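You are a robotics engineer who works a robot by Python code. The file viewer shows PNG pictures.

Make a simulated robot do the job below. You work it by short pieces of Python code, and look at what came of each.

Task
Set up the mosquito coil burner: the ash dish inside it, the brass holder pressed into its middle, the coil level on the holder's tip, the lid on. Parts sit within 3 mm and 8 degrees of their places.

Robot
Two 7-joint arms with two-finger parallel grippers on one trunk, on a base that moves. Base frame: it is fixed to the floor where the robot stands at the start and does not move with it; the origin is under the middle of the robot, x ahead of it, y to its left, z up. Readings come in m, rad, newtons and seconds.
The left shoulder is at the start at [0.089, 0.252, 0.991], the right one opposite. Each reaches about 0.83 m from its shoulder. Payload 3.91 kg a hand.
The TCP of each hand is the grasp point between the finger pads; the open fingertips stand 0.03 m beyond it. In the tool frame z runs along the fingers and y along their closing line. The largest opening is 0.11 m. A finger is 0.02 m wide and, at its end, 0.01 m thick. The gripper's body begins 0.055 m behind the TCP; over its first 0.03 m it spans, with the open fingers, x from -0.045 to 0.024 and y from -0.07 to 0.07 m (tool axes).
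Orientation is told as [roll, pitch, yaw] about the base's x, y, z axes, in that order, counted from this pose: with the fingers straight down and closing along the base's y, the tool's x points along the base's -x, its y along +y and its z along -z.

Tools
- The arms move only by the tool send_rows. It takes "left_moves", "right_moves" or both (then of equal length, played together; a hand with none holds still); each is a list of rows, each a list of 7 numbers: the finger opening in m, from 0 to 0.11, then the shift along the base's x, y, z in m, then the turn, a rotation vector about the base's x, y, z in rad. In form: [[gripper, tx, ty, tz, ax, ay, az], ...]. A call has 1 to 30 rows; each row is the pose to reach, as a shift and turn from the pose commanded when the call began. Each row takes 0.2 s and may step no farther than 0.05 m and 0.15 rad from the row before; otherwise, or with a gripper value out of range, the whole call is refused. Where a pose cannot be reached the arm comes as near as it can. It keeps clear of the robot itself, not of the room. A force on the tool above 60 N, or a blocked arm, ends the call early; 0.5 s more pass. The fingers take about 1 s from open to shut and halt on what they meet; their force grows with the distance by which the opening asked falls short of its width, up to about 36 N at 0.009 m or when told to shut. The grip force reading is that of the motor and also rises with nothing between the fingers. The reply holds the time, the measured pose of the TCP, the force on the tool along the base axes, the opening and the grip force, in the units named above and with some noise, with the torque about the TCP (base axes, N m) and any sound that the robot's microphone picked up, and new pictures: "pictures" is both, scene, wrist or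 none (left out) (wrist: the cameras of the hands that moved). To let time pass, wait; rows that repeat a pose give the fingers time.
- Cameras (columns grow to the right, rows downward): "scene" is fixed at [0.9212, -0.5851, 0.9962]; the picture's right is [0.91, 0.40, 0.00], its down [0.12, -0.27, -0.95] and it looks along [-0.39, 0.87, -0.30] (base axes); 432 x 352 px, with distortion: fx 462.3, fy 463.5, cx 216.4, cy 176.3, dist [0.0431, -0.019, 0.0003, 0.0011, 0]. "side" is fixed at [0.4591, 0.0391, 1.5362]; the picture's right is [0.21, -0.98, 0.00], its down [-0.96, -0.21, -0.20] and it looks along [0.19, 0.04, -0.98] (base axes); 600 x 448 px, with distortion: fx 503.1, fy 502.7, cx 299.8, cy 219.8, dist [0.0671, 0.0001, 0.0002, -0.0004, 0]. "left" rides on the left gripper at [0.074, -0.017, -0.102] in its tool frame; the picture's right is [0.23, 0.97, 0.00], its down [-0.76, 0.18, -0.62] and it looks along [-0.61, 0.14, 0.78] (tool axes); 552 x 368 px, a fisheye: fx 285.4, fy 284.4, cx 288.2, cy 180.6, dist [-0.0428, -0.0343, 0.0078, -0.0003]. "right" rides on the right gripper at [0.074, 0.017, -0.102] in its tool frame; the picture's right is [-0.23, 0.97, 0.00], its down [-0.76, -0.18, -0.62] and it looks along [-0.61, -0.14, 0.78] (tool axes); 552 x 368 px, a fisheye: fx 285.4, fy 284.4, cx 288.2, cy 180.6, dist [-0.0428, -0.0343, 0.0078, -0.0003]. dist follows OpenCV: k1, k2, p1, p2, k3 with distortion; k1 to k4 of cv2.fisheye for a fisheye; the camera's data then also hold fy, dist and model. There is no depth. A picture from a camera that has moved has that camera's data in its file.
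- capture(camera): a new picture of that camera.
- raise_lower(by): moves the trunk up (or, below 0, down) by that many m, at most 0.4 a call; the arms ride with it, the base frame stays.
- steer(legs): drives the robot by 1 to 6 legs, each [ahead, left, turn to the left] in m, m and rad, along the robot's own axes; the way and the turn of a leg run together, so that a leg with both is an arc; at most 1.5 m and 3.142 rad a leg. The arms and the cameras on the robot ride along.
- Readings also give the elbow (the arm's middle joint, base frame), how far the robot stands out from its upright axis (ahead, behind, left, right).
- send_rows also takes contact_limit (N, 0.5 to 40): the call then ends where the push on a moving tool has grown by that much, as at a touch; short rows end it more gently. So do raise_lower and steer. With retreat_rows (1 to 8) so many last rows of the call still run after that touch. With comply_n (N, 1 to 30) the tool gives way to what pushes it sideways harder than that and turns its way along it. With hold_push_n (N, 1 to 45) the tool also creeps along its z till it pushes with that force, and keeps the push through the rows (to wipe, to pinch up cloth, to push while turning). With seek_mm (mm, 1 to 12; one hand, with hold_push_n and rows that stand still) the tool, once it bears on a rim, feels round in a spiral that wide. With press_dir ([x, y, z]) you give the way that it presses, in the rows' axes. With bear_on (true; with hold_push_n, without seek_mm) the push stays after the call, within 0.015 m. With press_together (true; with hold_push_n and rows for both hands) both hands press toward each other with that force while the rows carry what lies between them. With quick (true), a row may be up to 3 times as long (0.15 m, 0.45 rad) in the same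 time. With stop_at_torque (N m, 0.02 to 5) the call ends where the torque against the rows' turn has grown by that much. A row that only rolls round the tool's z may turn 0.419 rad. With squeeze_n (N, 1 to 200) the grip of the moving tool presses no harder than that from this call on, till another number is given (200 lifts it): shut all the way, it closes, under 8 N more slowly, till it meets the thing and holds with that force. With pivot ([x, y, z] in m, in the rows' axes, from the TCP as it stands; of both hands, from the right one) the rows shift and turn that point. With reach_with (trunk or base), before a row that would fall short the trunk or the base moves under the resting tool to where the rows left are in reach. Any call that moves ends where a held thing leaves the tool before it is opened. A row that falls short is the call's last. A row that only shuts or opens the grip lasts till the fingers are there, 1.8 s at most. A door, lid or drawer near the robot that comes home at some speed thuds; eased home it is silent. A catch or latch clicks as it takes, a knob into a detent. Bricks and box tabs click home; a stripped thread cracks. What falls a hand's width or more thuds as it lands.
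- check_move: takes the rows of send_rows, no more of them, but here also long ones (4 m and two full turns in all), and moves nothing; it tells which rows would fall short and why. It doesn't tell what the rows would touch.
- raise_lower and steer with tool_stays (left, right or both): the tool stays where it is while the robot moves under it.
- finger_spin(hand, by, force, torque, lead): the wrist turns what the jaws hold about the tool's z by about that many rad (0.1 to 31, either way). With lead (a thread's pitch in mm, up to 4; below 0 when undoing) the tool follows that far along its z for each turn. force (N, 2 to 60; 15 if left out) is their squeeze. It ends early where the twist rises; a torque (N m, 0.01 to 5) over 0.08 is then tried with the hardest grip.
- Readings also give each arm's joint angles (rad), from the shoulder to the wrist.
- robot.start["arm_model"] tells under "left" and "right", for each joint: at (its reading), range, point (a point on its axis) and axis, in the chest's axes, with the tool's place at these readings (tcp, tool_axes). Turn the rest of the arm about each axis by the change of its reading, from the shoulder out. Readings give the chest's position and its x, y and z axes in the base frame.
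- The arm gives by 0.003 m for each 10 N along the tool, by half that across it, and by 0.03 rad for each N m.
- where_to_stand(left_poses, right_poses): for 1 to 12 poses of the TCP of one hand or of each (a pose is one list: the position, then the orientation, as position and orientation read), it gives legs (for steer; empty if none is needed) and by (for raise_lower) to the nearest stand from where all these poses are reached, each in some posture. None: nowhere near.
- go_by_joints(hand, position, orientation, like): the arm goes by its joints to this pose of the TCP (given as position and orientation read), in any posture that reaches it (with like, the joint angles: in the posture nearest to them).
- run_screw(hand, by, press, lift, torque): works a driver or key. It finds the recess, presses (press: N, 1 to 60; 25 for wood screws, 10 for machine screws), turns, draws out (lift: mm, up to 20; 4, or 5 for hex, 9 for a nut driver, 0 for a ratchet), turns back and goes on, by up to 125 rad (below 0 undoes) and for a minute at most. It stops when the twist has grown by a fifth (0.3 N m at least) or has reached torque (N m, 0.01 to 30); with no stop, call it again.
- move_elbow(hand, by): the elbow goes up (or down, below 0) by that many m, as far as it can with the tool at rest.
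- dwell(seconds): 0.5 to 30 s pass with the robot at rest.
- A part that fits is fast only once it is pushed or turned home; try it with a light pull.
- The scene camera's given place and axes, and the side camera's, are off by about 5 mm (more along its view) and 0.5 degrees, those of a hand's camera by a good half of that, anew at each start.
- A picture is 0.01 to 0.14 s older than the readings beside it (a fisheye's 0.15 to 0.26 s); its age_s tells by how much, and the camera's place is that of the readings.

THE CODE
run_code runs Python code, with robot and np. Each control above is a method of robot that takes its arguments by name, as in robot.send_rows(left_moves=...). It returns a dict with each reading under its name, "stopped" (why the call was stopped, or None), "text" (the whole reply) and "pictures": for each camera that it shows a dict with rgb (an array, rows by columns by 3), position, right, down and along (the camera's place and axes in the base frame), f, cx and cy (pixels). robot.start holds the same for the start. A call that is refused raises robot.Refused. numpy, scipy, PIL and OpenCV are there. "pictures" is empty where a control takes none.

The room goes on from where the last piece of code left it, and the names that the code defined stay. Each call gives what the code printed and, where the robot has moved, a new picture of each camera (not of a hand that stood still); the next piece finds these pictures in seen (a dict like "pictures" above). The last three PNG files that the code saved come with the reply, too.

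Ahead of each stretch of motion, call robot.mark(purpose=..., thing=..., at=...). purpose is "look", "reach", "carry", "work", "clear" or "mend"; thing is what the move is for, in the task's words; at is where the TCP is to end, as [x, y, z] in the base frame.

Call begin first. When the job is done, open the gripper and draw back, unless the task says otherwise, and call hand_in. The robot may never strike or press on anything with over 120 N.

Request:
begin()

```text
The code runs in /workdir/runs/start0.
time_s: 0.0
left_position: [0.4625, 0.175, 0.8185]
left_orientation: [0.0, 0.0, -0.001]
left_ft_force: [0.0, -0.1, 0.2]
left_ft_torque: [-0.01, -0.03, -0.02]
left_gripper_width: 0.1101
left_grip_force: 0.1
left_joint angles: [1.745, 0.648, -0.963, 2.061, 1.379, -2.011, 1.26]
left_elbow: [0.3472, 0.4343, 0.8823]
right_position: [0.3476, -0.1117, 0.8321]
right_orientation: [0.0, 0.0, 0.0]
right_ft_force: [0.0, -0.2, -0.1]
right_ft_torque: [-0.03, 0.01, -0.03]
right_gripper_width: 0.1102
right_grip_force: 0.1
right_joint angles: [1.824, 0.508, -1.082, 2.377, 1.545, -2.011, 1.782]
right_elbow: [0.3752, -0.3896, 0.8923]
trunk travel left (down, up): [-0.25, 0.264]
robot x, y, heading: [-0.0024, 0.0025, 0.0]
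stands out: [0.509, 0.321, 0.509, 0.464]
chest position: [0.0739, 0.0002, 1.0024]
chest axes: [[0.8068, 0.0, -0.5908], [0.0, 1.0, 0.0], [0.5908, 0.0, 0.8068]]
at 0 s; pictures: scene, right, left, side
```

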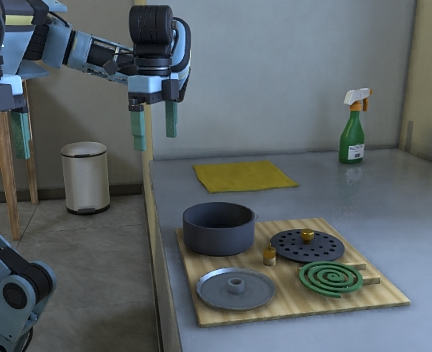

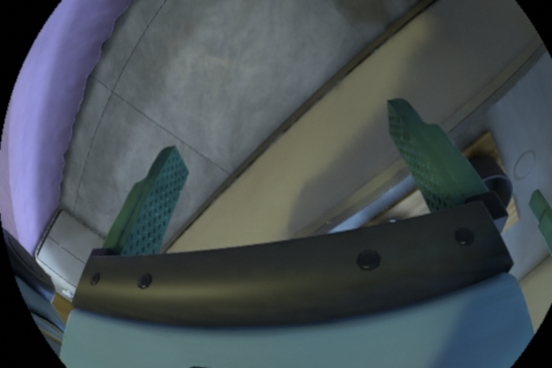

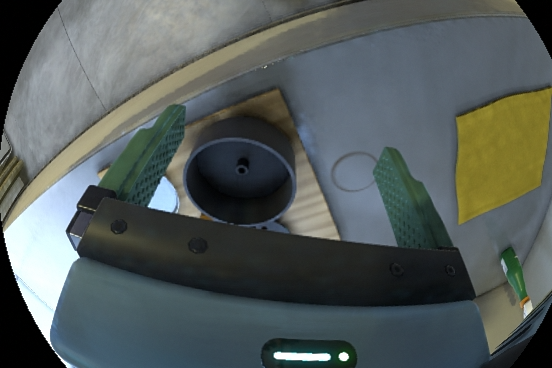

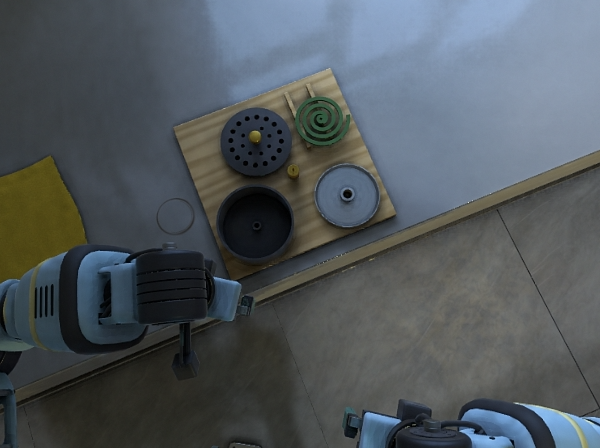

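```python
import cv2, numpy as np
from PIL import Image
S=robot.start
print(S.keys())
for k,p in S['pictures'].items():
    print(k,{a:(b if a!='rgb' else b.shape) for a,b in p.items()})
def crop(p,box,s,name):
    im=Image.fromarray(p['rgb'] if isinstance(p,dict) else p).crop(box)
    im=im.resize((im.width*s,im.height*s),Image.BICUBIC); im.save(name)
P=S['pictures']
crop(P['scene'],(170,190,420,335),5,'a.png')
crop(P['side'],(190,65,400,285),5,'b.png')
crop(P['left'],(140,80,350,250),5,'c.png')
print(S['arm_model'])
```

```text
dict_keys(['stopped', 'text', 'time_s', 'left_position', 'left_orientation', 'left_ft_force', 'left_ft_torque', 'left_gripper_width', 'left_grip_force', 'left_joint angles', 'left_elbow', 'right_position', 'right_orientation', 'right_ft_force', 'right_ft_torque', 'right_gripper_width', 'right_grip_force', 'right_joint angles', 'right_elbow', 'trunk travel left (down, up)', 'robot x, y, heading', 'stands out', 'chest position', 'chest axes', 'pictures', 'arm_model'])
scene {'position': array([ 0.9212, -0.5851,  0.9962]), 'right': array([0.9144, 0.4048, 0.    ]), 'down': array([ 0.1201, -0.2712, -0.955 ]), 'along': array([-0.3866,  0.8732, -0.2966]), 'f': 462.3, 'cx': 216.4, 'cy': 176.3, 'fy': 463.5, 'dist': array([ 0.0431, -0.019 ,  0.0003,  0.0011,  0.    ]), 'model': 'radial', 'age_s': 0.099, 'rgb': (352, 432, 3)}
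right {'position': array([ 0.2747, -0.0955,  0.9349]), 'right': array([0.2274, 0.9738, 0.001 ]), 'down': array([ 0.7617, -0.1786,  0.6229]), 'along': array([ 0.6067, -0.1409, -0.7824]), 'f': 285.4, 'cx': 288.2, 'cy': 180.6, 'fy': 284.4, 'dist': array([-0.0428, -0.0343,  0.0078, -0.0003]), 'model': 'fisheye', 'age_s': 0.161, 'rgb': (368, 552, 3)}
left {'position': array([0.3893, 0.1582, 0.92  ]), 'right': array([-2.272e-01,  9.739e-01,  5.000e-04]), 'down': array([0.762 , 0.1775, 0.6228]), 'along': array([ 0.6064,  0.1418, -0.7824]), 'f': 285.4, 'cx': 288.2, 'cy': 180.6, 'fy': 284.4, 'dist': array([-0.0428, -0.0343,  0.0078, -0.0003]), 'model': 'fisheye', 'age_s': 0.158, 'rgb': (368, 552, 3)}
side {'position': array([0.4591, 0.0391, 1.5362]), 'right': array([ 0.2147, -0.9767,  0.    ]), 'down': array([-0.9574, -0.2104, -0.1977]), 'along': array([ 0.1931,  0.0424, -0.9803]), 'f': 503.1, 'cx': 299.8, 'cy': 219.8, 'fy': 502.7, 'dist': array([ 0.0671,  0.0001,  0.0002, -0.0004,  0.    ]), 'model': 'radial', 'age_s': 0.122, 'rgb': (448, 600, 3)}
{'left': {'at': [1.74585, 0.64682, -0.96325, 2.06158, 1.37951, -2.0101, 1.26048], 'range': [[-1.15192, 2.96706], [-0.40143, 2.56563], [-2.56563, 2.56563], [0.03491, 2.51327], [-2.86234, 2.86234], [-2.00713, 2.00713], [-3.00197, 3.00197]], 'point': [[0.02, 0.182, 0.0], [0.02, 0.252, 0.0], [0.0985, 0.3122, 0.0139], [0.2931, 0.4329, 0.0657], [0.3166, 0.3549, 0.1283], [0.3107, 0.1748, 0.2341], [0.3432, 0.1748, 0.1897]], 'axis': [[0.0, -1.0, 0.0], [-0.1741, 0.0, 0.9847], [-0.7858, -0.6027, -0.1389], [0.4818, -0.4555, -0.7486], [0.0283, 0.8619, -0.5063], [-0.7683, -0.3053, -0.5626], [-0.5908, -0.0001, 0.8069]], 'slides': [False, False, False, False, False, False, False], 'tcp': [0.423, 0.1748, 0.0808], 'tool_axes': [[-0.8069, 0.0, -0.5908],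 [0.0, 1.0, 0.0001], [0.5908, 0.0001, -0.8069]]}, 'right': {'at': [1.82439, 0.50807, -1.0821, 2.37661, 1.54531, -2.00992, 1.78163], 'range': [[-1.15192, 2.96706], [-0.40143, 2.56563], [-2.56563, 2.56563], [0.03491, 2.51327], [-2.86234, 2.86234], [-2.00713, 2.00713], [-3.00197, 3.00197]], 'point': [[0.02, -0.182, 0.0], [0.02, -0.252, 0.0], [0.1044, -0.3006, 0.0219], [0.3104, -0.3907, 0.0898], [0.2948, -0.2971, 0.1293], [0.2104, -0.1122, 0.1776], [0.2429, -0.1122, 0.1332]], 'axis': [[0.0, -1.0, 0.0], [0.2509, 0.0, -0.968], [0.8458, -0.4865, 0.2192], [-0.4425, -0.4101, 0.7975], [-0.4037, 0.8852, 0.2312], [0.7892, 0.2091, 0.5775], [0.5906, -0.0002, -0.807]], 'slides': [False, False, False, False, False, False, False], 'tcp': [0.3226, -0.1123, 0.0242], 'tool_axes': [[-0.807, 0.0002, -0.5906], [0.0003, 1.0, 0.0], [0.5906, -0.0002, -0.807]]}}
at 0 s; pictures: a.png, b.png, c.png
```

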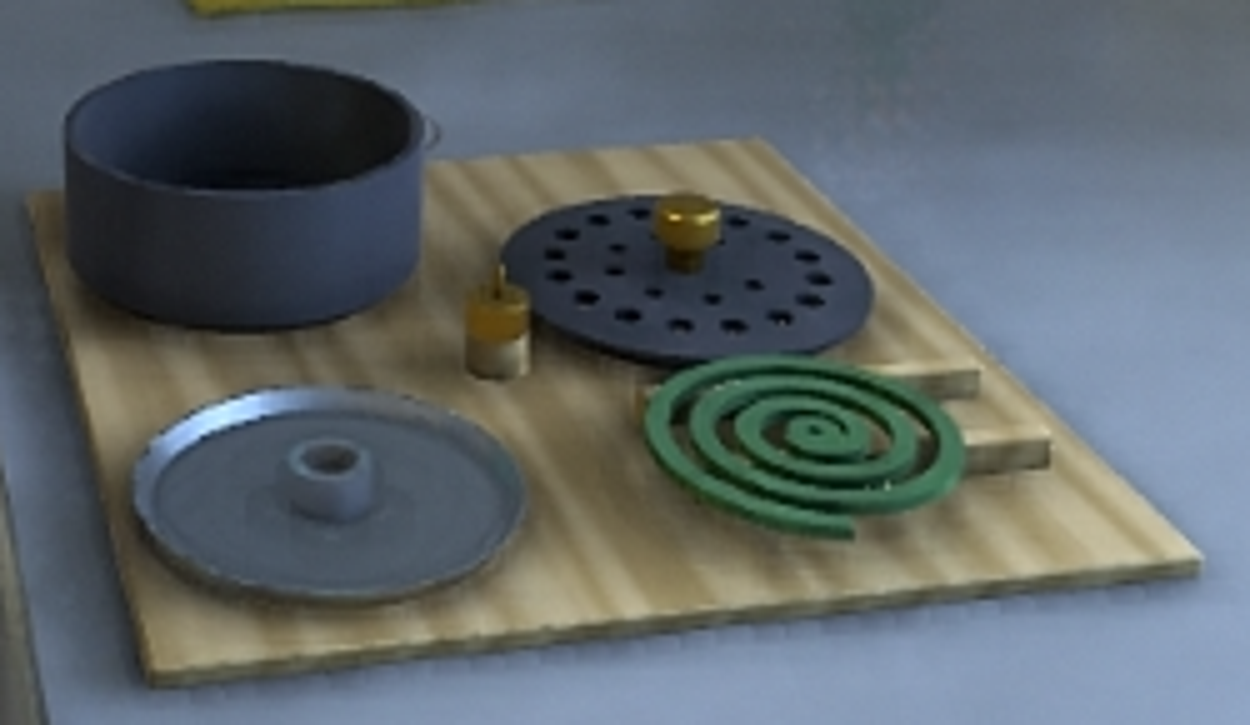

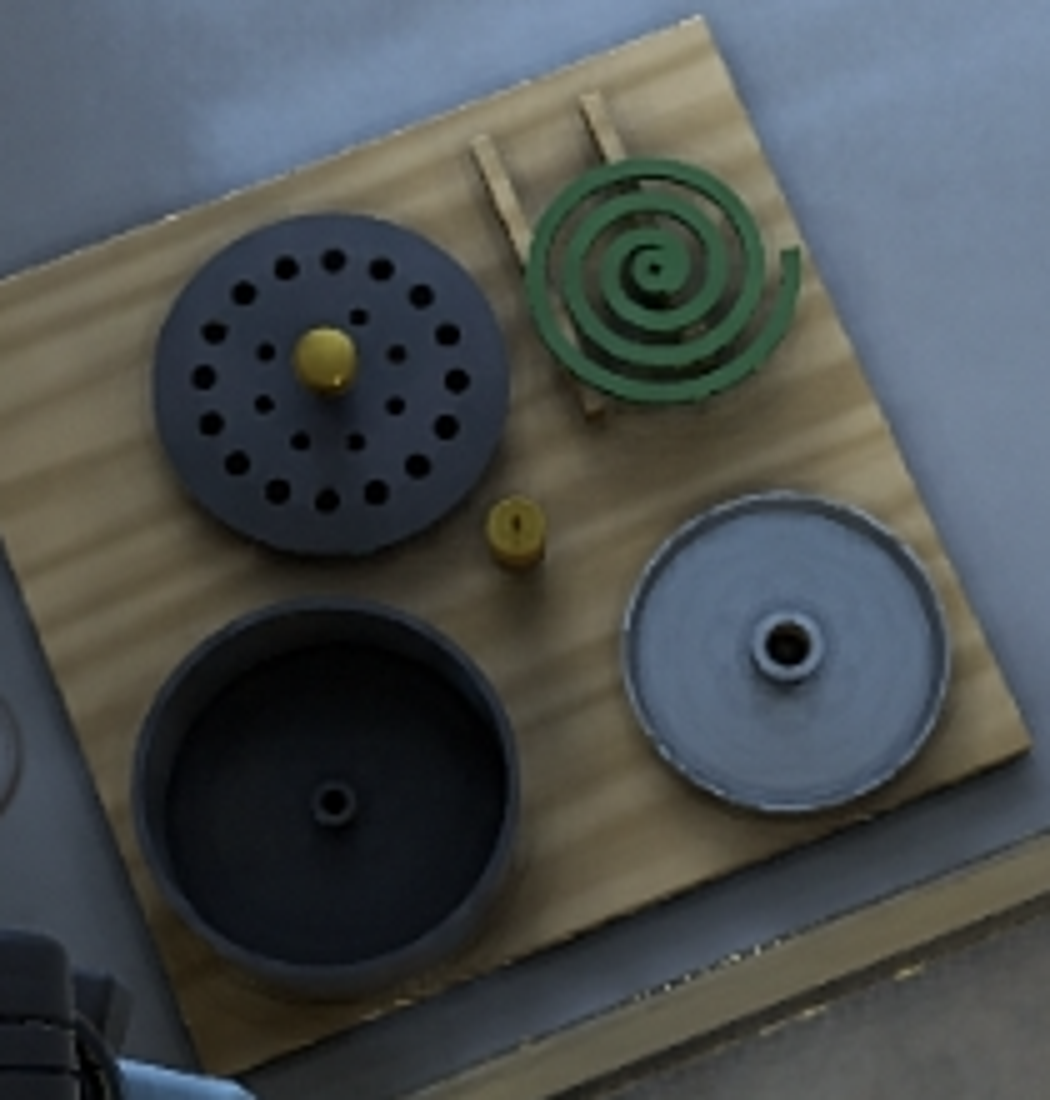

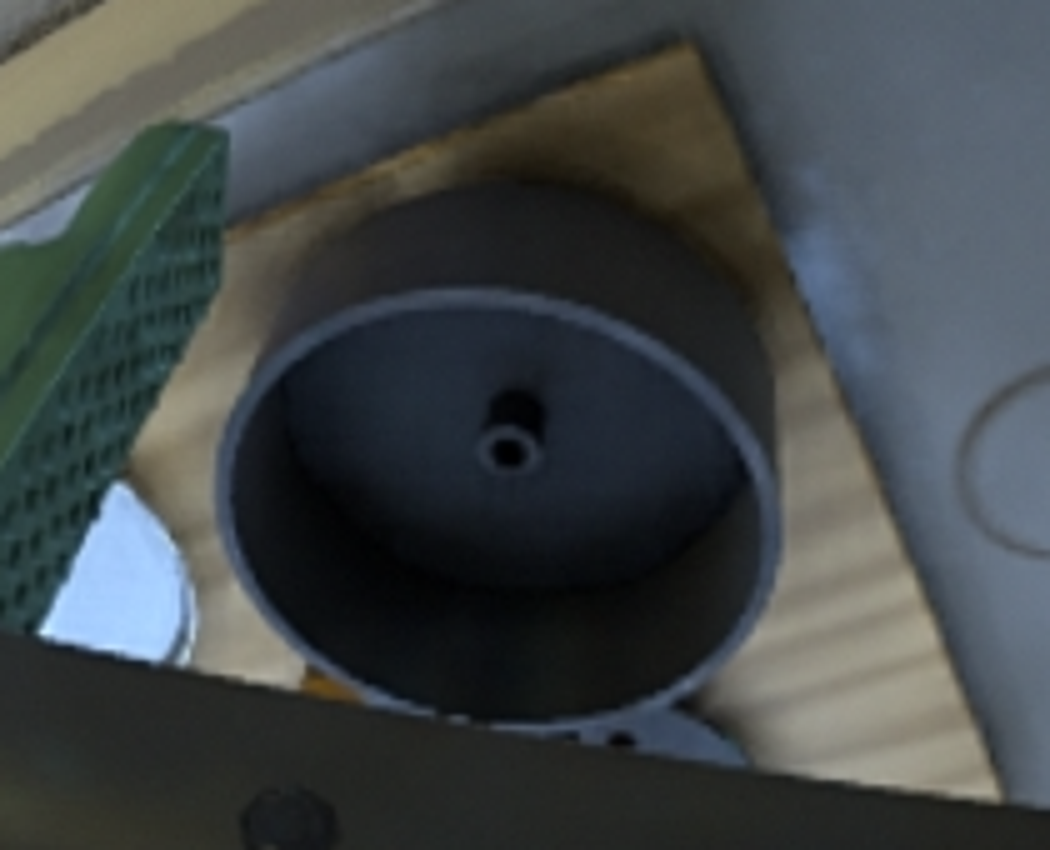

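```python
import scipy.optimize as so
from scipy.spatial.transform import Rotation as Rot
def avg(cam,n=8):
    acc=None
    for i in range(n):
        r=robot.capture(camera=cam); p=r['pictures'][cam]
        acc=p['rgb'].astype(float) if acc is None else acc+p['rgb']
    q=dict(p); q['f32']=acc/n; q['rgb']=np.clip(acc/n+.5,0,255).astype(np.uint8); return q
def KM(p): return np.array([[p['f'],0,p['cx']],[0,p['fy'],p['cy']],[0,0,1.]])
def RM(p): return np.array([p['right'],p['down'],p['along']])
def proj(p,X):
    X=np.atleast_2d(np.array(X,float)); Y=(X-p['position'])@RM(p).T
    x=Y[:,0]/Y[:,2]; y=Y[:,1]/Y[:,2]; d=p['dist']
    if p['model']=='fisheye':
        rr=np.hypot(Y[:,0],Y[:,1]); t=np.arctan2(rr,Y[:,2]); td=t*(1+d[0]*t**2+d[1]*t**4+d[2]*t**6+d[3]*t**8)
        xd=td*Y[:,0]/np.maximum(rr,1e-12); yd=td*Y[:,1]/np.maximum(rr,1e-12)
    else:
        r2=x*x+y*y; k=1+d[0]*r2+d[1]*r2**2+d[4]*r2**3
        xd=x*k+2*d[2]*x*y+d[3]*(r2+2*x*x); yd=y*k+d[2]*(r2+2*y*y)+2*d[3]*x*y
    return np.c_[p['f']*xd+p['cx'],p['fy']*yd+p['cy']]
def ray(p,uv):
    uv=np.array(uv,float).reshape(-1,1,2)
    if p['model']=='fisheye': n=cv2.fisheye.undistortPoints(uv,KM(p),np.array(p['dist']))
    else: n=cv2.undistortPoints(uv,KM(p),np.array(p['dist']))
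    n=n.reshape(-1,2); v=np.c_[n,np.ones(len(n))]@RM(p); return v/np.linalg.norm(v,axis=1)[:,None]
def onz(p,uv,z):
    v=ray(p,uv); t=(z-p['position'][2])/v[:,2]; return p['position']+v*t[:,None]
def tri(obs):
    A=np.zeros((3,3)); b=np.zeros(3)
    for p,uv in obs:
        v=ray(p,uv)[0]; M=np.eye(3)-np.outer(v,v); A+=M; b+=M@p['position']
    X=np.linalg.solve(A,b); return X,[ (proj(p,X)[0]-uv).round(1) for p,uv in obs]
def zoom(p,box,s,name,gamma=1.0,marks=None,grid=False):
    a=p.get('f32',p['rgb']).astype(np.float32)[box[1]:box[3],box[0]:box[2]]
    a=cv2.resize(a,None,fx=s,fy=s,interpolation=cv2.INTER_CUBIC)
    a=(np.clip(a/255,0,1)**gamma*255).astype(np.uint8).copy()
    if marks is not None:
        for m in marks:
            for uv in np.atleast_2d(m):
                x=(uv[0]-box[0]+.5)*s-.5; y=(uv[1]-box[1]+.5)*s-.5
                cv2.circle(a,(int(round(x)),int(round(y))),1,(255,0,0),-1)
    if name: Image.fromarray(a).save(name)
    return a
def unz(xy,box,s): return (np.array(xy,float)+.5)/s-.5+np.array(box[:2])
sc0=avg('scene',10); sd0=avg('side',10); lf0=avg('left',10)
print(robot.capture(camera='side')['text'])
zoom(sc0,(175,195,295,315),9,'a.png',.75)
zoom(sc0,(260,215,390,310),9,'b.png',.75)
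zoom(sd0,(210,80,390,270),6,'c.png',.7)
```

```text
taken
at 0 s; pictures: a.png, b.png, c.png
```

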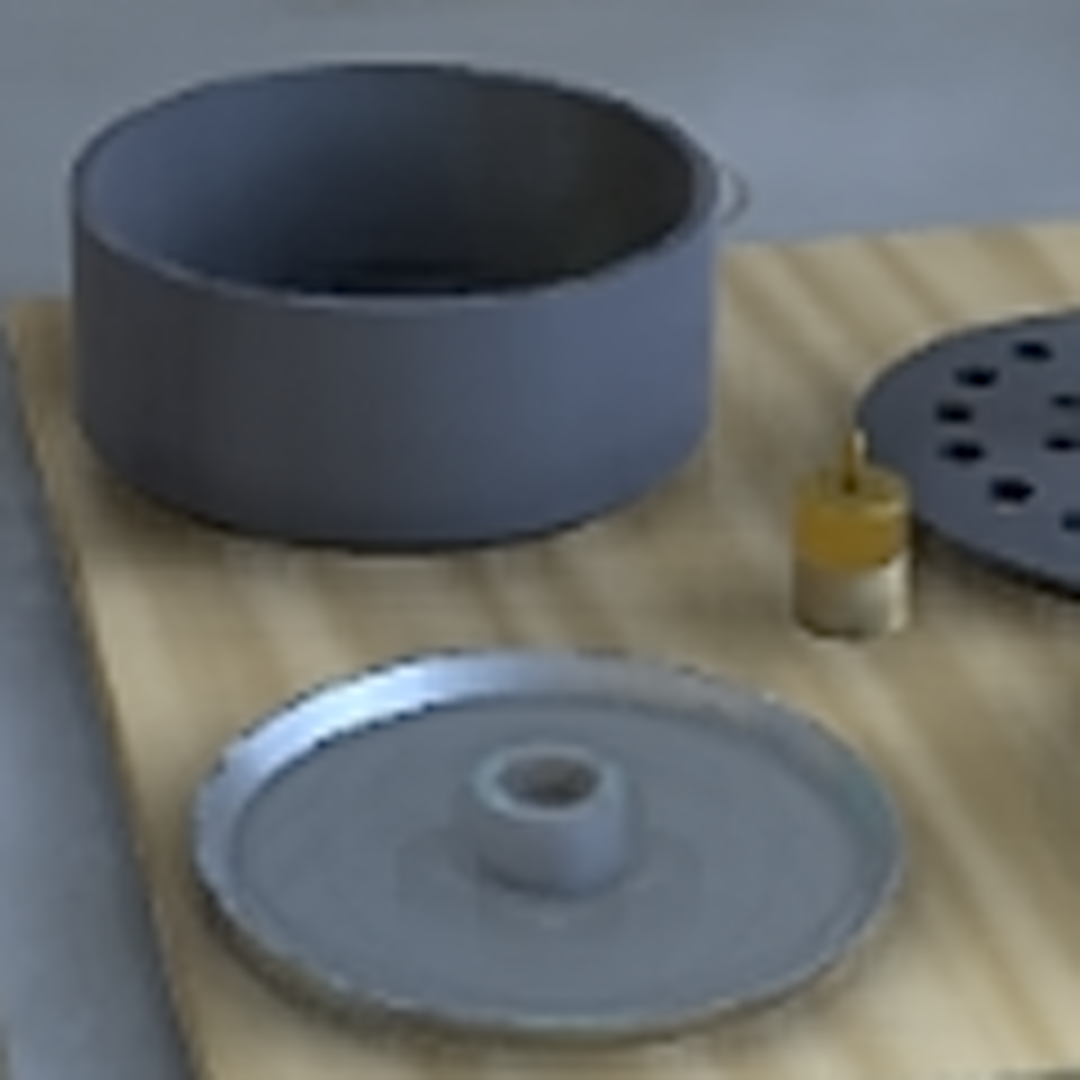

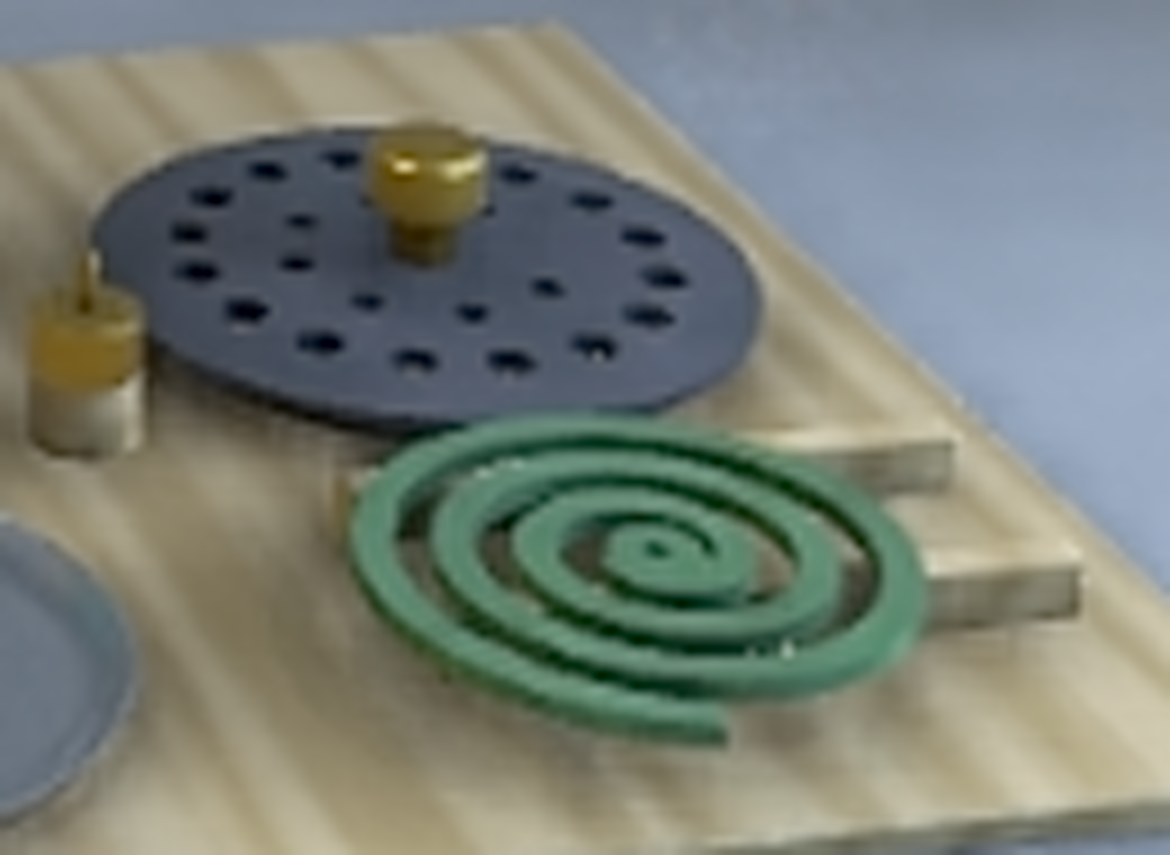

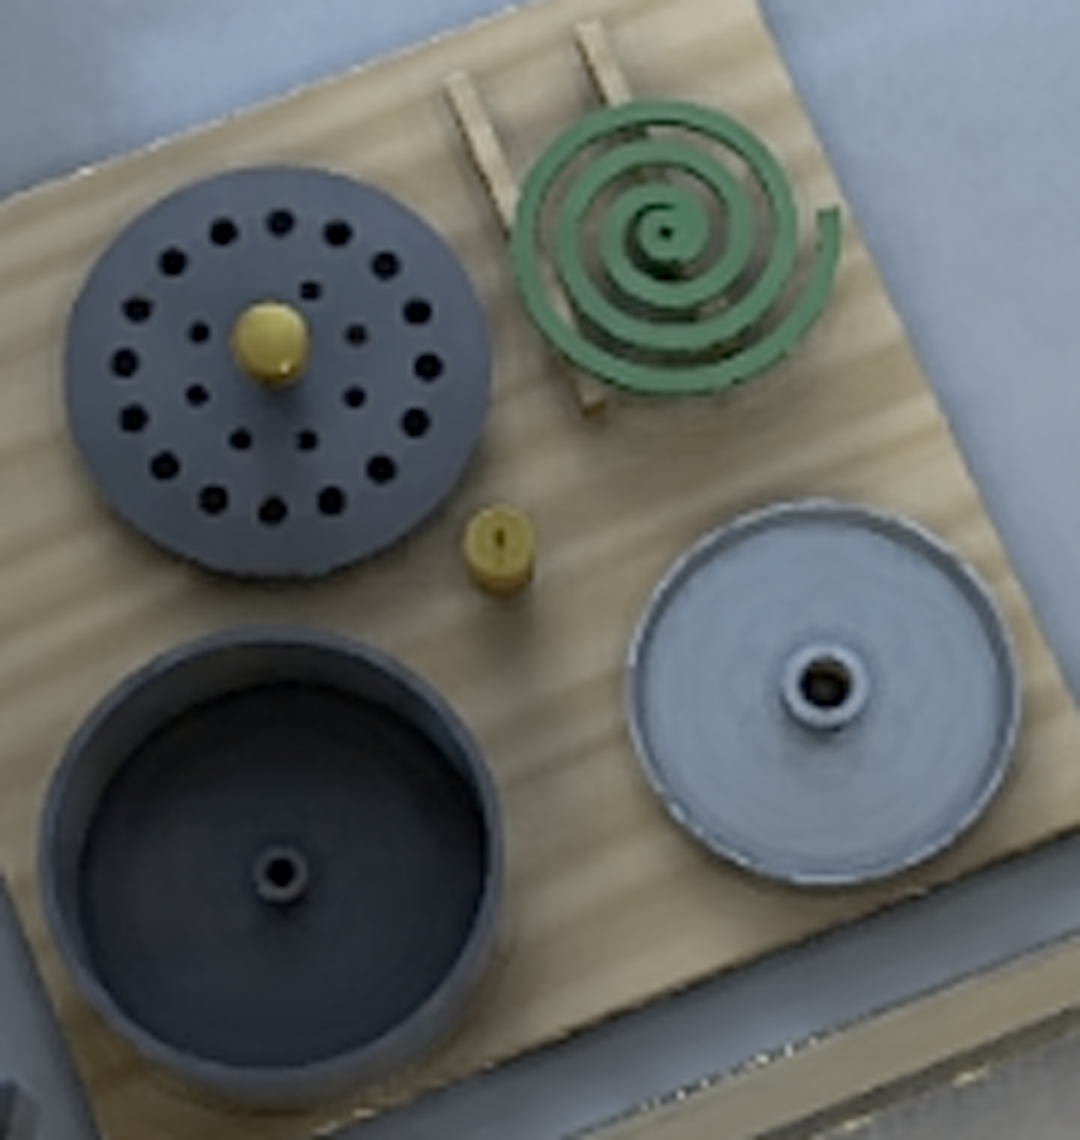

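```python
A=lambda xy: unz(xy,(175,195),9); B=lambda xy: unz(xy,(260,215),9); C=lambda xy: unz(xy,(210,80),6)
pts={
'dishhub':[(sc0,A((550,781))),(sd0,C((825,685)))],
'holdertop':[(sc0,A((851,488))),(sd0,C((499,542)))],
'knobtop':[(sc0,B((430,148))),(sd0,C((271,339)))],
'coilhole':[(sc0,B((657,549))),(sd0,C((666,233)))],
'coilend':[(sc0,B((727,722))),(sd0,C((829,209)))],
'rail1':[(sc0,B((950,433))),(sd0,C((456,76)))],
'rail2':[(sc0,B((1077,557))),(sd0,C((588,24)))],
'cornerFR':[(sc0,unz((1203,560),(170,190),5)),(sd0,unz((702,14),(190,65),5))],
'cornerNR':[(sc0,unz((148,672),(170,190),5)),(sd0,unz((1030,745),(190,65),5))],
'cornerNL':[(sc0,unz((27,195),(170,190),5)),(sd0,unz((212,1085),(190,65),5)),(lf0,unz((690,42),(140,80),5))],
'cornerFL':[(sc0,unz((757,138),(170,190),5)),(sd0,np.array([173.5,126.5]))],
'socket':[(sd0,C((281,873))),(lf0,unz((509,452),(140,80),5))],
}
for k,o in pts.items():
    X,r=tri(o); print(k,X.round(4),r)
```

```text
dishhub [0.6987 0.0013 0.636 ] [array([ 3. , -0.7]), array([0.7, 2.5])]
holdertop [0.7179 0.108  0.6466] [array([ 3. , -0.8]), array([0.6, 2.9])]
knobtop [0.7636 0.1901 0.6546] [array([ 2.8, -0.9]), array([0.5, 2.9])]
coilhole [0.8304 0.0796 0.6368] [array([ 3.6, -1.1]), array([0.4, 3.1])]
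coilend [0.8502 0.0311 0.6352] [array([ 3.7, -1.2]), array([0.4, 3. ])]
rail1 [0.8702 0.1568 0.6308] [array([ 3.5, -1.2]), array([0.3, 3.2])]
rail2 [0.8963 0.1192 0.6308] [array([ 4. , -1.4]), array([0.3, 3.5])]
cornerFR [0.9441 0.0845 0.6187] [array([ 4.7, -1.6]), array([0.2, 3.7])]
cornerNR [ 0.6847 -0.0955  0.619 ] [array([ 4. , -0.8]), array([1. , 2.8])]
cornerNL [0.4983 0.1719 0.6179] [array([ 1.8, -0.2]), array([0.8, 2.3]), array([0.2, 0.6])]
cornerFL [0.7586 0.3508 0.6212] [array([ 3.1, -1.1]), array([0.7, 3.7])]
socket [0.6098 0.1511 0.6324] [array([1.2, 0.6]), array([1.7, 0.9])]
at 0 s; pictures: none, as the robot has not moved
```

```python
for uv in [(0,392),(255,295),(400,235),(598,153)]: print(onz(sd0,uv,0.613).round(3))
for uv in [(0,405),(255,305),(400,245),(598,165)]: print(onz(sd0,uv,0.613).round(3))
W={'dish':[0.699,0.001,0.655],'holder':[0.718,0.108,0.665],'coil':[0.83,0.08,0.655],'lid':[0.764,0.19,0.672],'burner':[0.61,0.151,0.66]}
for yaw in [0,-0.3,0.3,0.6,-0.6,-1.0]:
    poses=[w+[0,0,yaw] for w in W.values()]+[[w[0],w[1],w[2]+.08,0,0,yaw] for w in W.values()]
    print(yaw,'L',robot.where_to_stand(left_poses=poses)['text'])
for k,w in W.items():
    d=np.array(w)-S['left_position']
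    print(k,robot.check_move(left_moves=[[0.05,*d,0,0,0]])['text'])
```

```text
[[0.239 0.513 0.613]]
[[0.488 0.128 0.613]]
[[ 0.653 -0.109  0.613]]
[[ 0.886 -0.441  0.613]]
[[0.22  0.506 0.613]]
[[0.47  0.124 0.613]]
[[ 0.634 -0.112  0.613]]
[[ 0.863 -0.443  0.613]]
0 L legs: [[0.225, -0.075, 0.0]]
by: -0.1
-0.3 L legs: [[0.225, -0.075, 0.0]]
by: -0.1
0.3 L legs: [[0.225, -0.075, 0.0]]
by: -0.1
0.6 L legs: [[0.225, -0.075, 0.0]]
by: -0.1
-0.6 L legs: [[0.225, -0.075, 0.0]]
by: -0.1
-1.0 L legs: [[0.225, -0.075, 0.0]]
by: -0.1
dish left hand would fall short: row 1 (row 1: the arm is stretched; short by 0.036 m and 0.0 rad; the last pose is in reach with the trunk moved by -0.1 m; with reach_with the robot looks for a place from which the rows are in reach)
holder left hand would fall short: row 1 (row 1: the arm is stretched; short by 0.017 m and 0.0 rad; the last pose is in reach with the trunk moved by -0.05 m; with reach_with the robot looks for a place from which the rows are in reach)
coil left hand would fall short: row 1 (row 1: the arm is stretched; short by 0.136 m and 0.0 rad; no clear posture reaches the last pose from here; it does with the base 0.2 m ahead and 0.0 to the left; with reach_with the robot looks for a place from which the rows are in reach)
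lid left hand would fall short: row 1 (row 1: the arm is stretched; short by 0.049 m and 0.0 rad; the last pose is in reach with the trunk moved by -0.15 m; with reach_with the robot looks for a place from which the rows are in reach)
burner every row is in reach
at 0 s; pictures: scene, side
```

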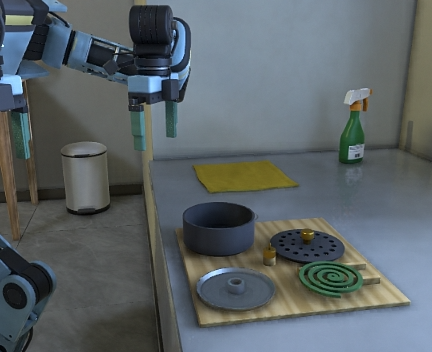

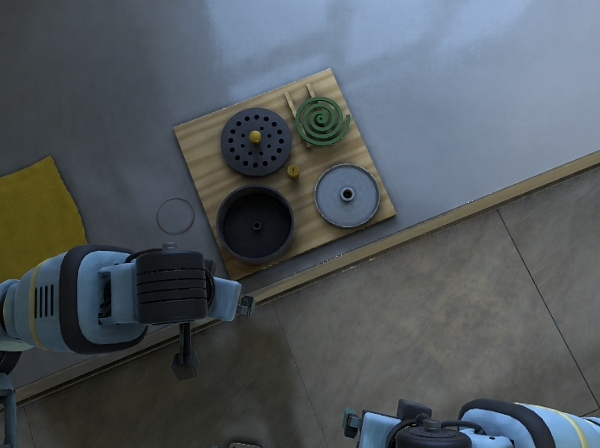

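```python
rt0=avg('right',6)
zoom(rt0,(0,0,552,368),2,'a.png',.6)
zoom(lf0,(0,0,552,368),2,'b.png',.6)
zoom(sd0,(100,300,500,448),3,'c.png',.6)
for z in [0.15,0.2,0.25,0.3]:
    print(z,onz(sd0,(240,443),z).round(3),onz(rt0,(62,210),z).round(3),onz(rt0,(105,240),z).round(3),onz(lf0,(8,135),z).round(3))
# cabinet foot line
for uv in [(170,248),(300,115),(430,5)]: print(onz(rt0,uv,0).round(3))
```

```text
0.15 [[0.133 0.123 0.15 ]] [[ 0.802 -1.492  0.15 ]] [[ 1.06  -1.303  0.15 ]] [[ 1.021 -1.225  0.15 ]]
0.2 [[0.144 0.12  0.2  ]] [[ 0.768 -1.403  0.2  ]] [[ 1.01  -1.226  0.2  ]] [[ 0.98  -1.135  0.2  ]]
0.25 [[0.156 0.117 0.25 ]] [[ 0.735 -1.314  0.25 ]] [[ 0.96  -1.149  0.25 ]] [[ 0.939 -1.045  0.25 ]]
0.3 [[0.168 0.114 0.3  ]] [[ 0.701 -1.225  0.3  ]] [[ 0.91  -1.072  0.3  ]] [[ 0.898 -0.955  0.3  ]]
[[ 1.331 -1.045  0.   ]]
[[ 0.714 -0.154  0.   ]]
[[0.357 0.387 0.   ]]
at 0 s; pictures: a.png, b.png, c.png
```

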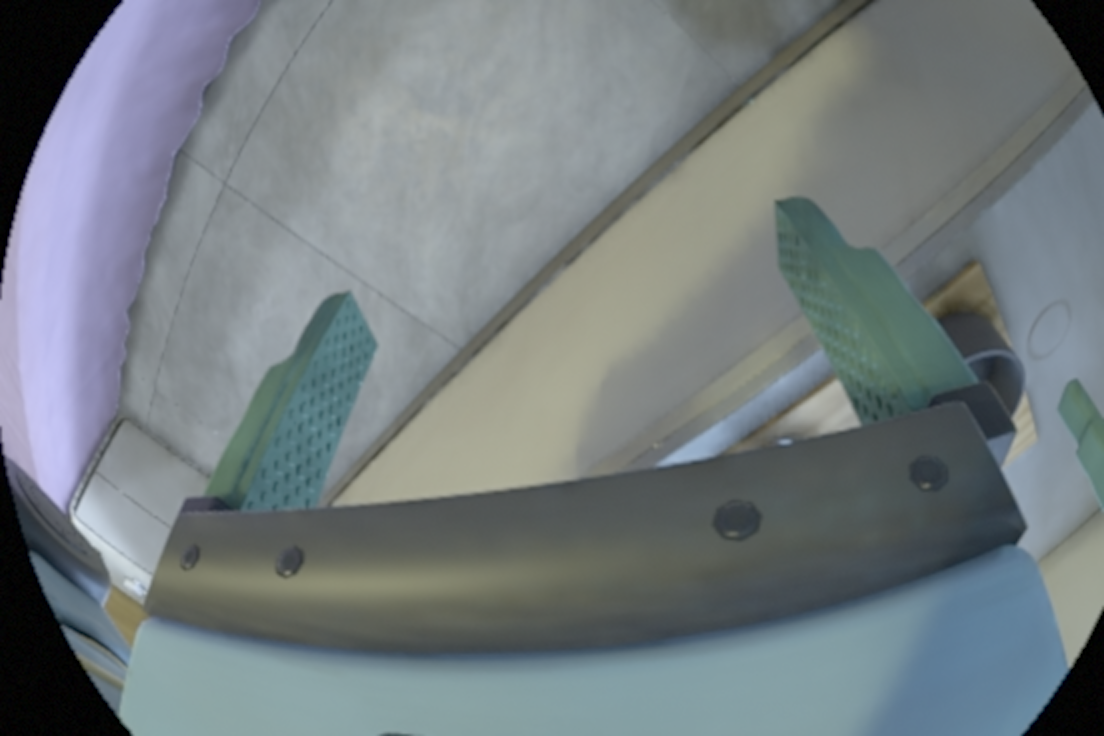

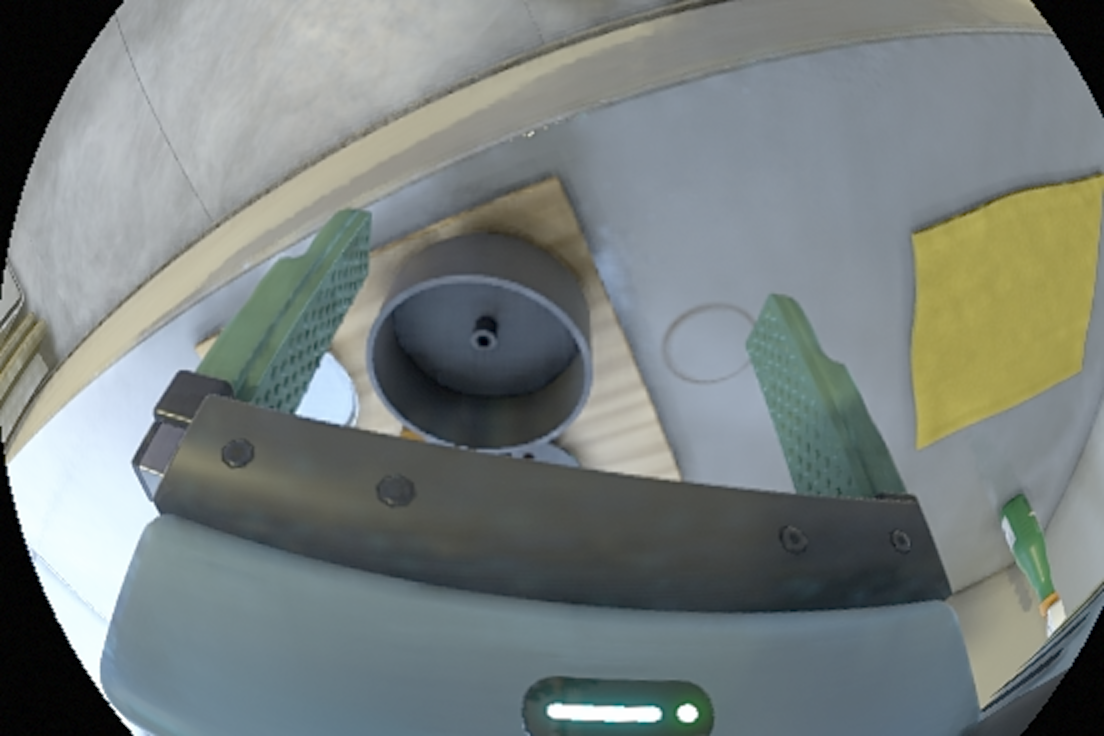

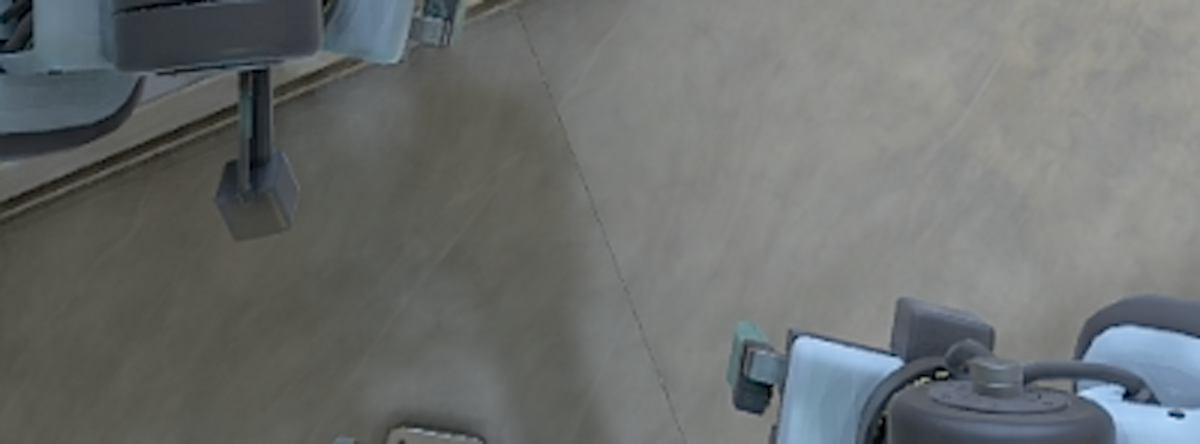

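```python
for uv in [(56,280),(45,265),(15,295),(45,310)]:
    v=ray(sc0,uv)[0]
    print(uv,[ (sc0['position']+v*(y-sc0['position'][1])/v[1]).round(3) for y in (-0.1,0,0.1)])
for uv in [(128,3),(100,50),(80,110),(62,180)]: print('purple',onz(rt0,uv,0).round(3),onz(rt0,uv,0.15).round(3))
for yaw in [0.6,0.3]:
    poses=[w+[0,0,yaw] for w in W.values()]+[[w[0],w[1],w[2]+.08,0,0,yaw] for w in W.values()]
    print(yaw,'R',robot.where_to_stand(right_poses=poses)['text'])
# emulate a stand (x,y,heading) by turning targets into the robot frame
def inrob(w,st):
    c,s=np.cos(st[2]),np.sin(st[2]); d=np.array(w[:2])-st[:2]
    return [c*d[0]+s*d[1],-s*d[0]+c*d[1],w[2]]
for st in [(0.0,0.0,0.6),(0.066,0.045,0.6),(0.1,0.02,0.6),(0.11,0.0,0.6)]:
    st=np.array(st)
    print(st,'dist to edge',0.458-st[0]*.826-st[1]*.563)
    for k,w in W.items():
        q=inrob(w,st); d=np.array(q)-S['right_position']
        print('  ',k,np.round(q,3),robot.check_move(right_moves=[[0.05,*d,0,0,0]])['text'][:200])
zoom(sc0,(0,0,220,352),3,'a.png',.6)
```

```text
(56, 280) [array([ 0.435, -0.1  ,  0.629]), array([0.334, 0.   , 0.554]), array([0.234, 0.1  , 0.478])]
(45, 265) [array([ 0.416, -0.1  ,  0.651]), array([0.311, 0.   , 0.58 ]), array([0.207, 0.1  , 0.509])]
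(15, 295) [array([ 0.342, -0.1  ,  0.581]), array([0.223, 0.   , 0.495]), array([0.104, 0.1  , 0.41 ])]
(45, 310) [array([ 0.404, -0.1  ,  0.569]), array([0.298, 0.   , 0.481]), array([0.191, 0.1  , 0.392])]
purple [[ 0.087 -0.632 -0.   ]] [[ 0.117 -0.546  0.15 ]]
purple [[ 0.204 -0.824  0.   ]] [[ 0.216 -0.707  0.15 ]]
purple [[ 0.397 -1.072  0.   ]] [[ 0.378 -0.915  0.15 ]]
purple [[ 0.699 -1.526  0.   ]] [[ 0.631 -1.296  0.15 ]]
0.6 R legs: [[0.15, 0.075, 0.0], [0.0, 0.0, 0.524]]
by: -0.1
0.3 R legs: [[0.15, 0.075, 0.0], [0.0, 0.0, 0.524]]
by: -0.1
[0.  0.  0.6] dist to edge 0.458
   dish [ 0.577 -0.394  0.655] every row is in reach
   holder [ 0.654 -0.316  0.665] every row is in reach
   coil [ 0.73  -0.403  0.655] right hand would fall short: row 1 (row 1: the arm is stretched; short by 0.035 m and 0.0 rad; the last pose is in reach with the trunk moved by -0.1 m; with reach_with the robot looks for a place fro
   lid [ 0.738 -0.275  0.672] right hand would fall short: row 1 (row 1: the arm is stretched; short by 0.02 m and 0.0 rad; the last pose is in reach with the trunk moved by -0.05 m; with reach_with the robot looks for a place fro
   burner [ 0.589 -0.22   0.66 ] every row is in reach
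[0.066 0.045 0.6  ] dist to edge 0.378149
   dish [ 0.498 -0.394  0.655] every row is in reach
   holder [ 0.574 -0.316  0.665] every row is in reach
   coil [ 0.65  -0.403  0.655] every row is in reach
   lid [ 0.658 -0.274  0.672] every row is in reach
   burner [ 0.509 -0.22   0.66 ] every row is in reach
[0.1  0.02 0.6 ] dist to edge 0.36414
   dish [ 0.484 -0.354  0.655] every row is in reach
   holder [ 0.56  -0.276  0.665] every row is in reach
   coil [ 0.636 -0.363  0.655] every row is in reach
   lid [ 0.644 -0.235  0.672] every row is in reach
   burner [ 0.495 -0.18   0.66 ] every row is in reach
[0.11 0.   0.6 ] dist to edge 0.36714
   dish [ 0.487 -0.332  0.655] every row is in reach
   holder [ 0.563 -0.254  0.665] every row is in reach
   coil [ 0.639 -0.341  0.655] every row is in reach
   lid [ 0.647 -0.212  0.672] every row is in reach
   burner [ 0.498 -0.158  0.66 ] every row is in reach
at 0 s; pictures: scene, side, a.png
```

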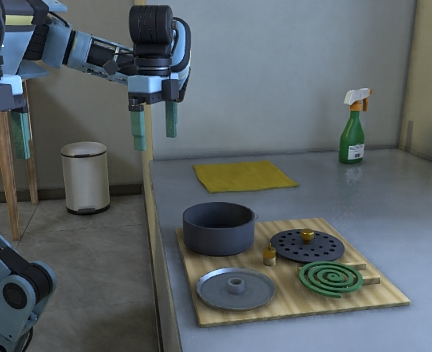

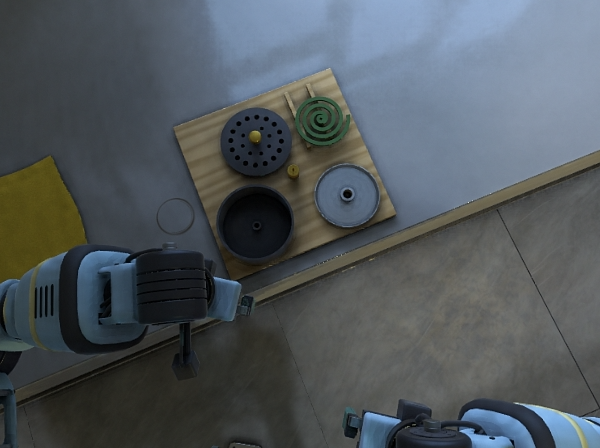

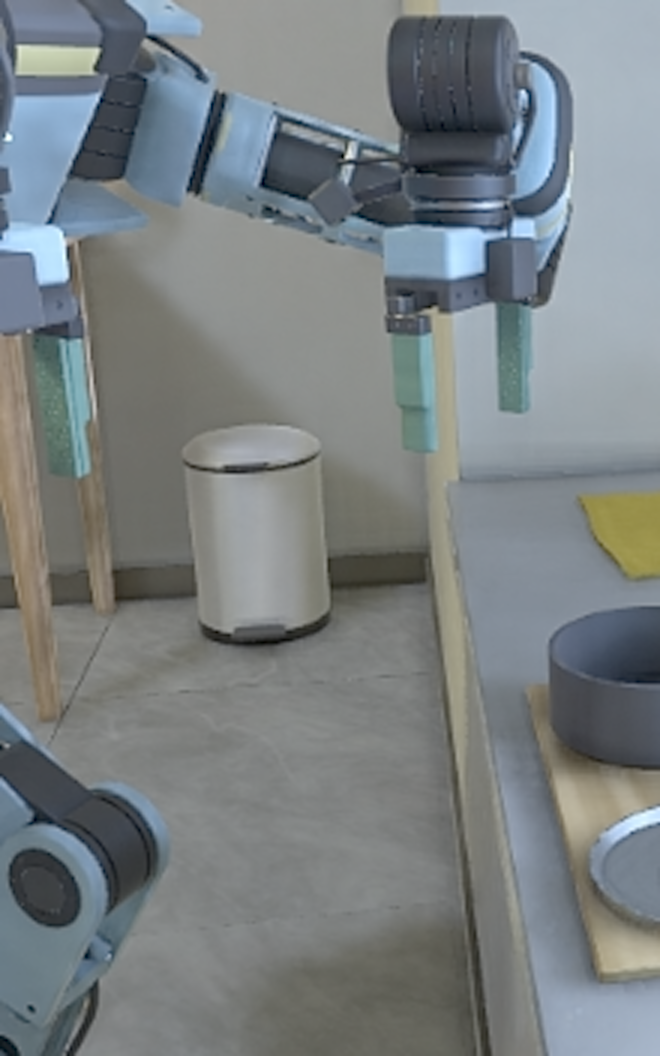

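```python
from scipy.ndimage import map_coordinates, gaussian_filter
for st in [(0.11,0.0,0.6),(0.12,0.02,0.6)]:
    st=np.array(st)
    for k,w in W.items():
      for dz in (0,0.09):
        q=np.array(inrob(w,st))+[0,0,dz]; d=np.array(q)-S['right_position']
        print('  ',k,np.round(q,3),robot.check_move(right_moves=[[0.05,*d,0,0,1.1]])['text'][:200])
def circ(c,r,n=72,a0=0,a1=2*np.pi):
    t=np.linspace(a0,a1,n,endpoint=False); return np.c_[c[0]+r*np.cos(t),c[1]+r*np.sin(t),np.full(n,c[2])]
def fitc(obs,x0,fixz=None):
    # obs: list of (pic, uv array); circle horizontal
    def res(x):
        z=x[2] if fixz is None else fixz; out=[]
        for p,uv in obs:
            c=proj(p,circ([x[0],x[1],z],x[3],720))
            for u in uv:
                i=np.argmin(((c-u)**2).sum(1)); t=c[(i+1)%720]-c[i-1]; t/=np.linalg.norm(t)
                out.append(t[0]*(u-c[i])[1]-t[1]*(u-c[i])[0])
        return np.array(out)
    r=so.least_squares(res,x0,x_scale=1e-3,diff_step=1e-4); return r.x.round(4),np.abs(r.fun).max().round(2)
Cs=lambda L: np.array([C(x) for x in L]); As=lambda L: np.array([A(x) for x in L]); Bs=lambda L: np.array([B(x) for x in L])
print('rim side',fitc([(sd0,Cs([(41,855),(503,855),(272,625),(110,690),(435,690)]))],[.61,.15,.67,.067],0.669))
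print('dish side',fitc([(sd0,Cs([(627,690),(1021,690),(824,499),(824,885)]))],[.7,0,.63,.06],0.628))
print('lid side',fitc([(sd0,Cs([(65,370),(493,370),(280,165),(280,577)]))],[.76,0.19,.63,.06],0.63))
print('coil',onz(sd0,Cs([(666,233),(797,230),(660,99),(510,240),(670,394),(841,210)]),0.636).round(4))
```

```text
dish [ 0.487 -0.332  0.655] every row is in reach
   dish [ 0.487 -0.332  0.745] every row is in reach
   holder [ 0.563 -0.254  0.665] every row is in reach
   holder [ 0.563 -0.254  0.755] every row is in reach
   coil [ 0.639 -0.341  0.655] every row is in reach
   coil [ 0.639 -0.341  0.745] every row is in reach
   lid [ 0.647 -0.212  0.672] every row is in reach
   lid [ 0.647 -0.212  0.762] every row is in reach
   burner [ 0.498 -0.158  0.66 ] every row is in reach
   burner [ 0.498 -0.158  0.75 ] every row is in reach
   dish [ 0.467 -0.343  0.655] every row is in reach
   dish [ 0.467 -0.343  0.745] every row is in reach
   holder [ 0.543 -0.265  0.665] every row is in reach
   holder [ 0.543 -0.265  0.755] every row is in reach
   coil [ 0.62  -0.351  0.655] every row is in reach
   coil [ 0.62  -0.351  0.745] every row is in reach
   lid [ 0.628 -0.223  0.672] every row is in reach
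   lid [ 0.628 -0.223  0.762] every row is in reach
   burner [ 0.478 -0.169  0.66 ] every row is in reach
   burner [ 0.478 -0.169  0.75 ] every row is in reach
rim side (array([0.6112, 0.1534, 0.67  , 0.0675]), np.float64(0.22))
dish side (array([0.7036, 0.0032, 0.63  , 0.0613]), np.float64(0.19))
lid side (array([0.7686, 0.1918, 0.6461, 0.0678]), np.float64(0.23))
coil [[0.8367 0.0817 0.636 ]
 [0.8465 0.0414 0.636 ]
 [0.8805 0.0929 0.636 ]
 [0.8238 0.1293 0.636 ]
 [0.7847 0.0694 0.636 ]
 [0.856  0.0292 0.636 ]]
at 0 s; pictures: scene, side
```

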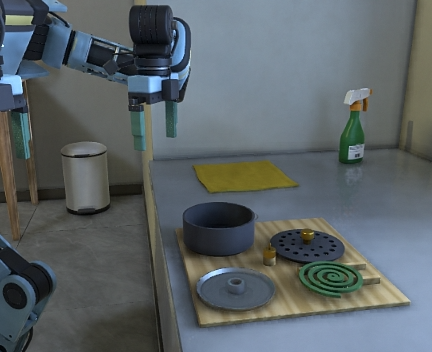

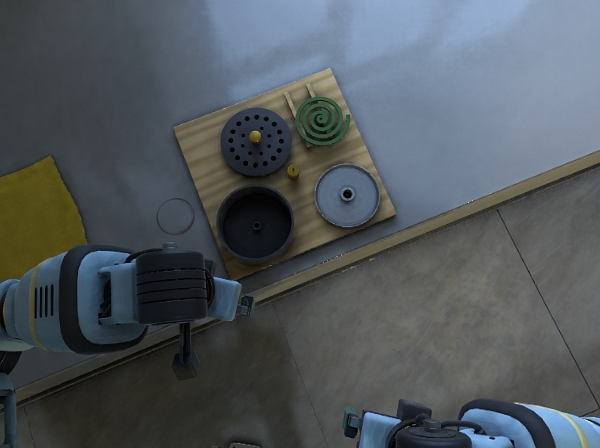

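```python
robot.mark(purpose="reach",thing="ash dish",at=[0.445,0.145,0.832])
r=robot.steer(legs=[[0.105,0.01,0.6]])
print(r['text'])
```

```text
time_s: 6.1
left_position: [0.4106, 0.3902, 0.8178]
left_orientation: [0.0, 0.001, 0.465]
left_ft_force: [0.4, 0.9, -0.5]
left_ft_torque: [0.0, -0.04, 0.0]
left_gripper_width: 0.1101
left_grip_force: 0.0
left_joint angles: [1.745, 0.648, -0.963, 2.061, 1.379, -2.011, 1.26]
left_elbow: [0.1937, 0.5711, 0.8811]
right_position: [0.4372, 0.0814, 0.8318]
right_orientation: [-0.002, 0.001, 0.463]
right_ft_force: [0.4, 0.2, 0.1]
right_ft_torque: [0.01, -0.02, -0.01]
right_gripper_width: 0.1102
right_grip_force: 0.0
right_joint angles: [1.824, 0.508, -1.082, 2.377, 1.545, -2.011, 1.782]
right_elbow: [0.5922, -0.1534, 0.8941]
trunk travel left (down, up): [-0.25, 0.264]
robot x, y, heading: [0.075, 0.0263, 0.467]
stands out: [0.509, 0.321, 0.509, 0.464]
chest position: [0.142, 0.0588, 1.0025]
chest axes: [[0.7211, 0.362, -0.5908], [-0.4486, 0.8937, 0.0], [0.528, 0.265, 0.8068]]
stops so far: 1
stopped in leg 1: the robot was blocked (the scanner: something stands in an arm's way); the commanded pose is now the measured one
at 6 s; pictures: scene, right, left, side
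```

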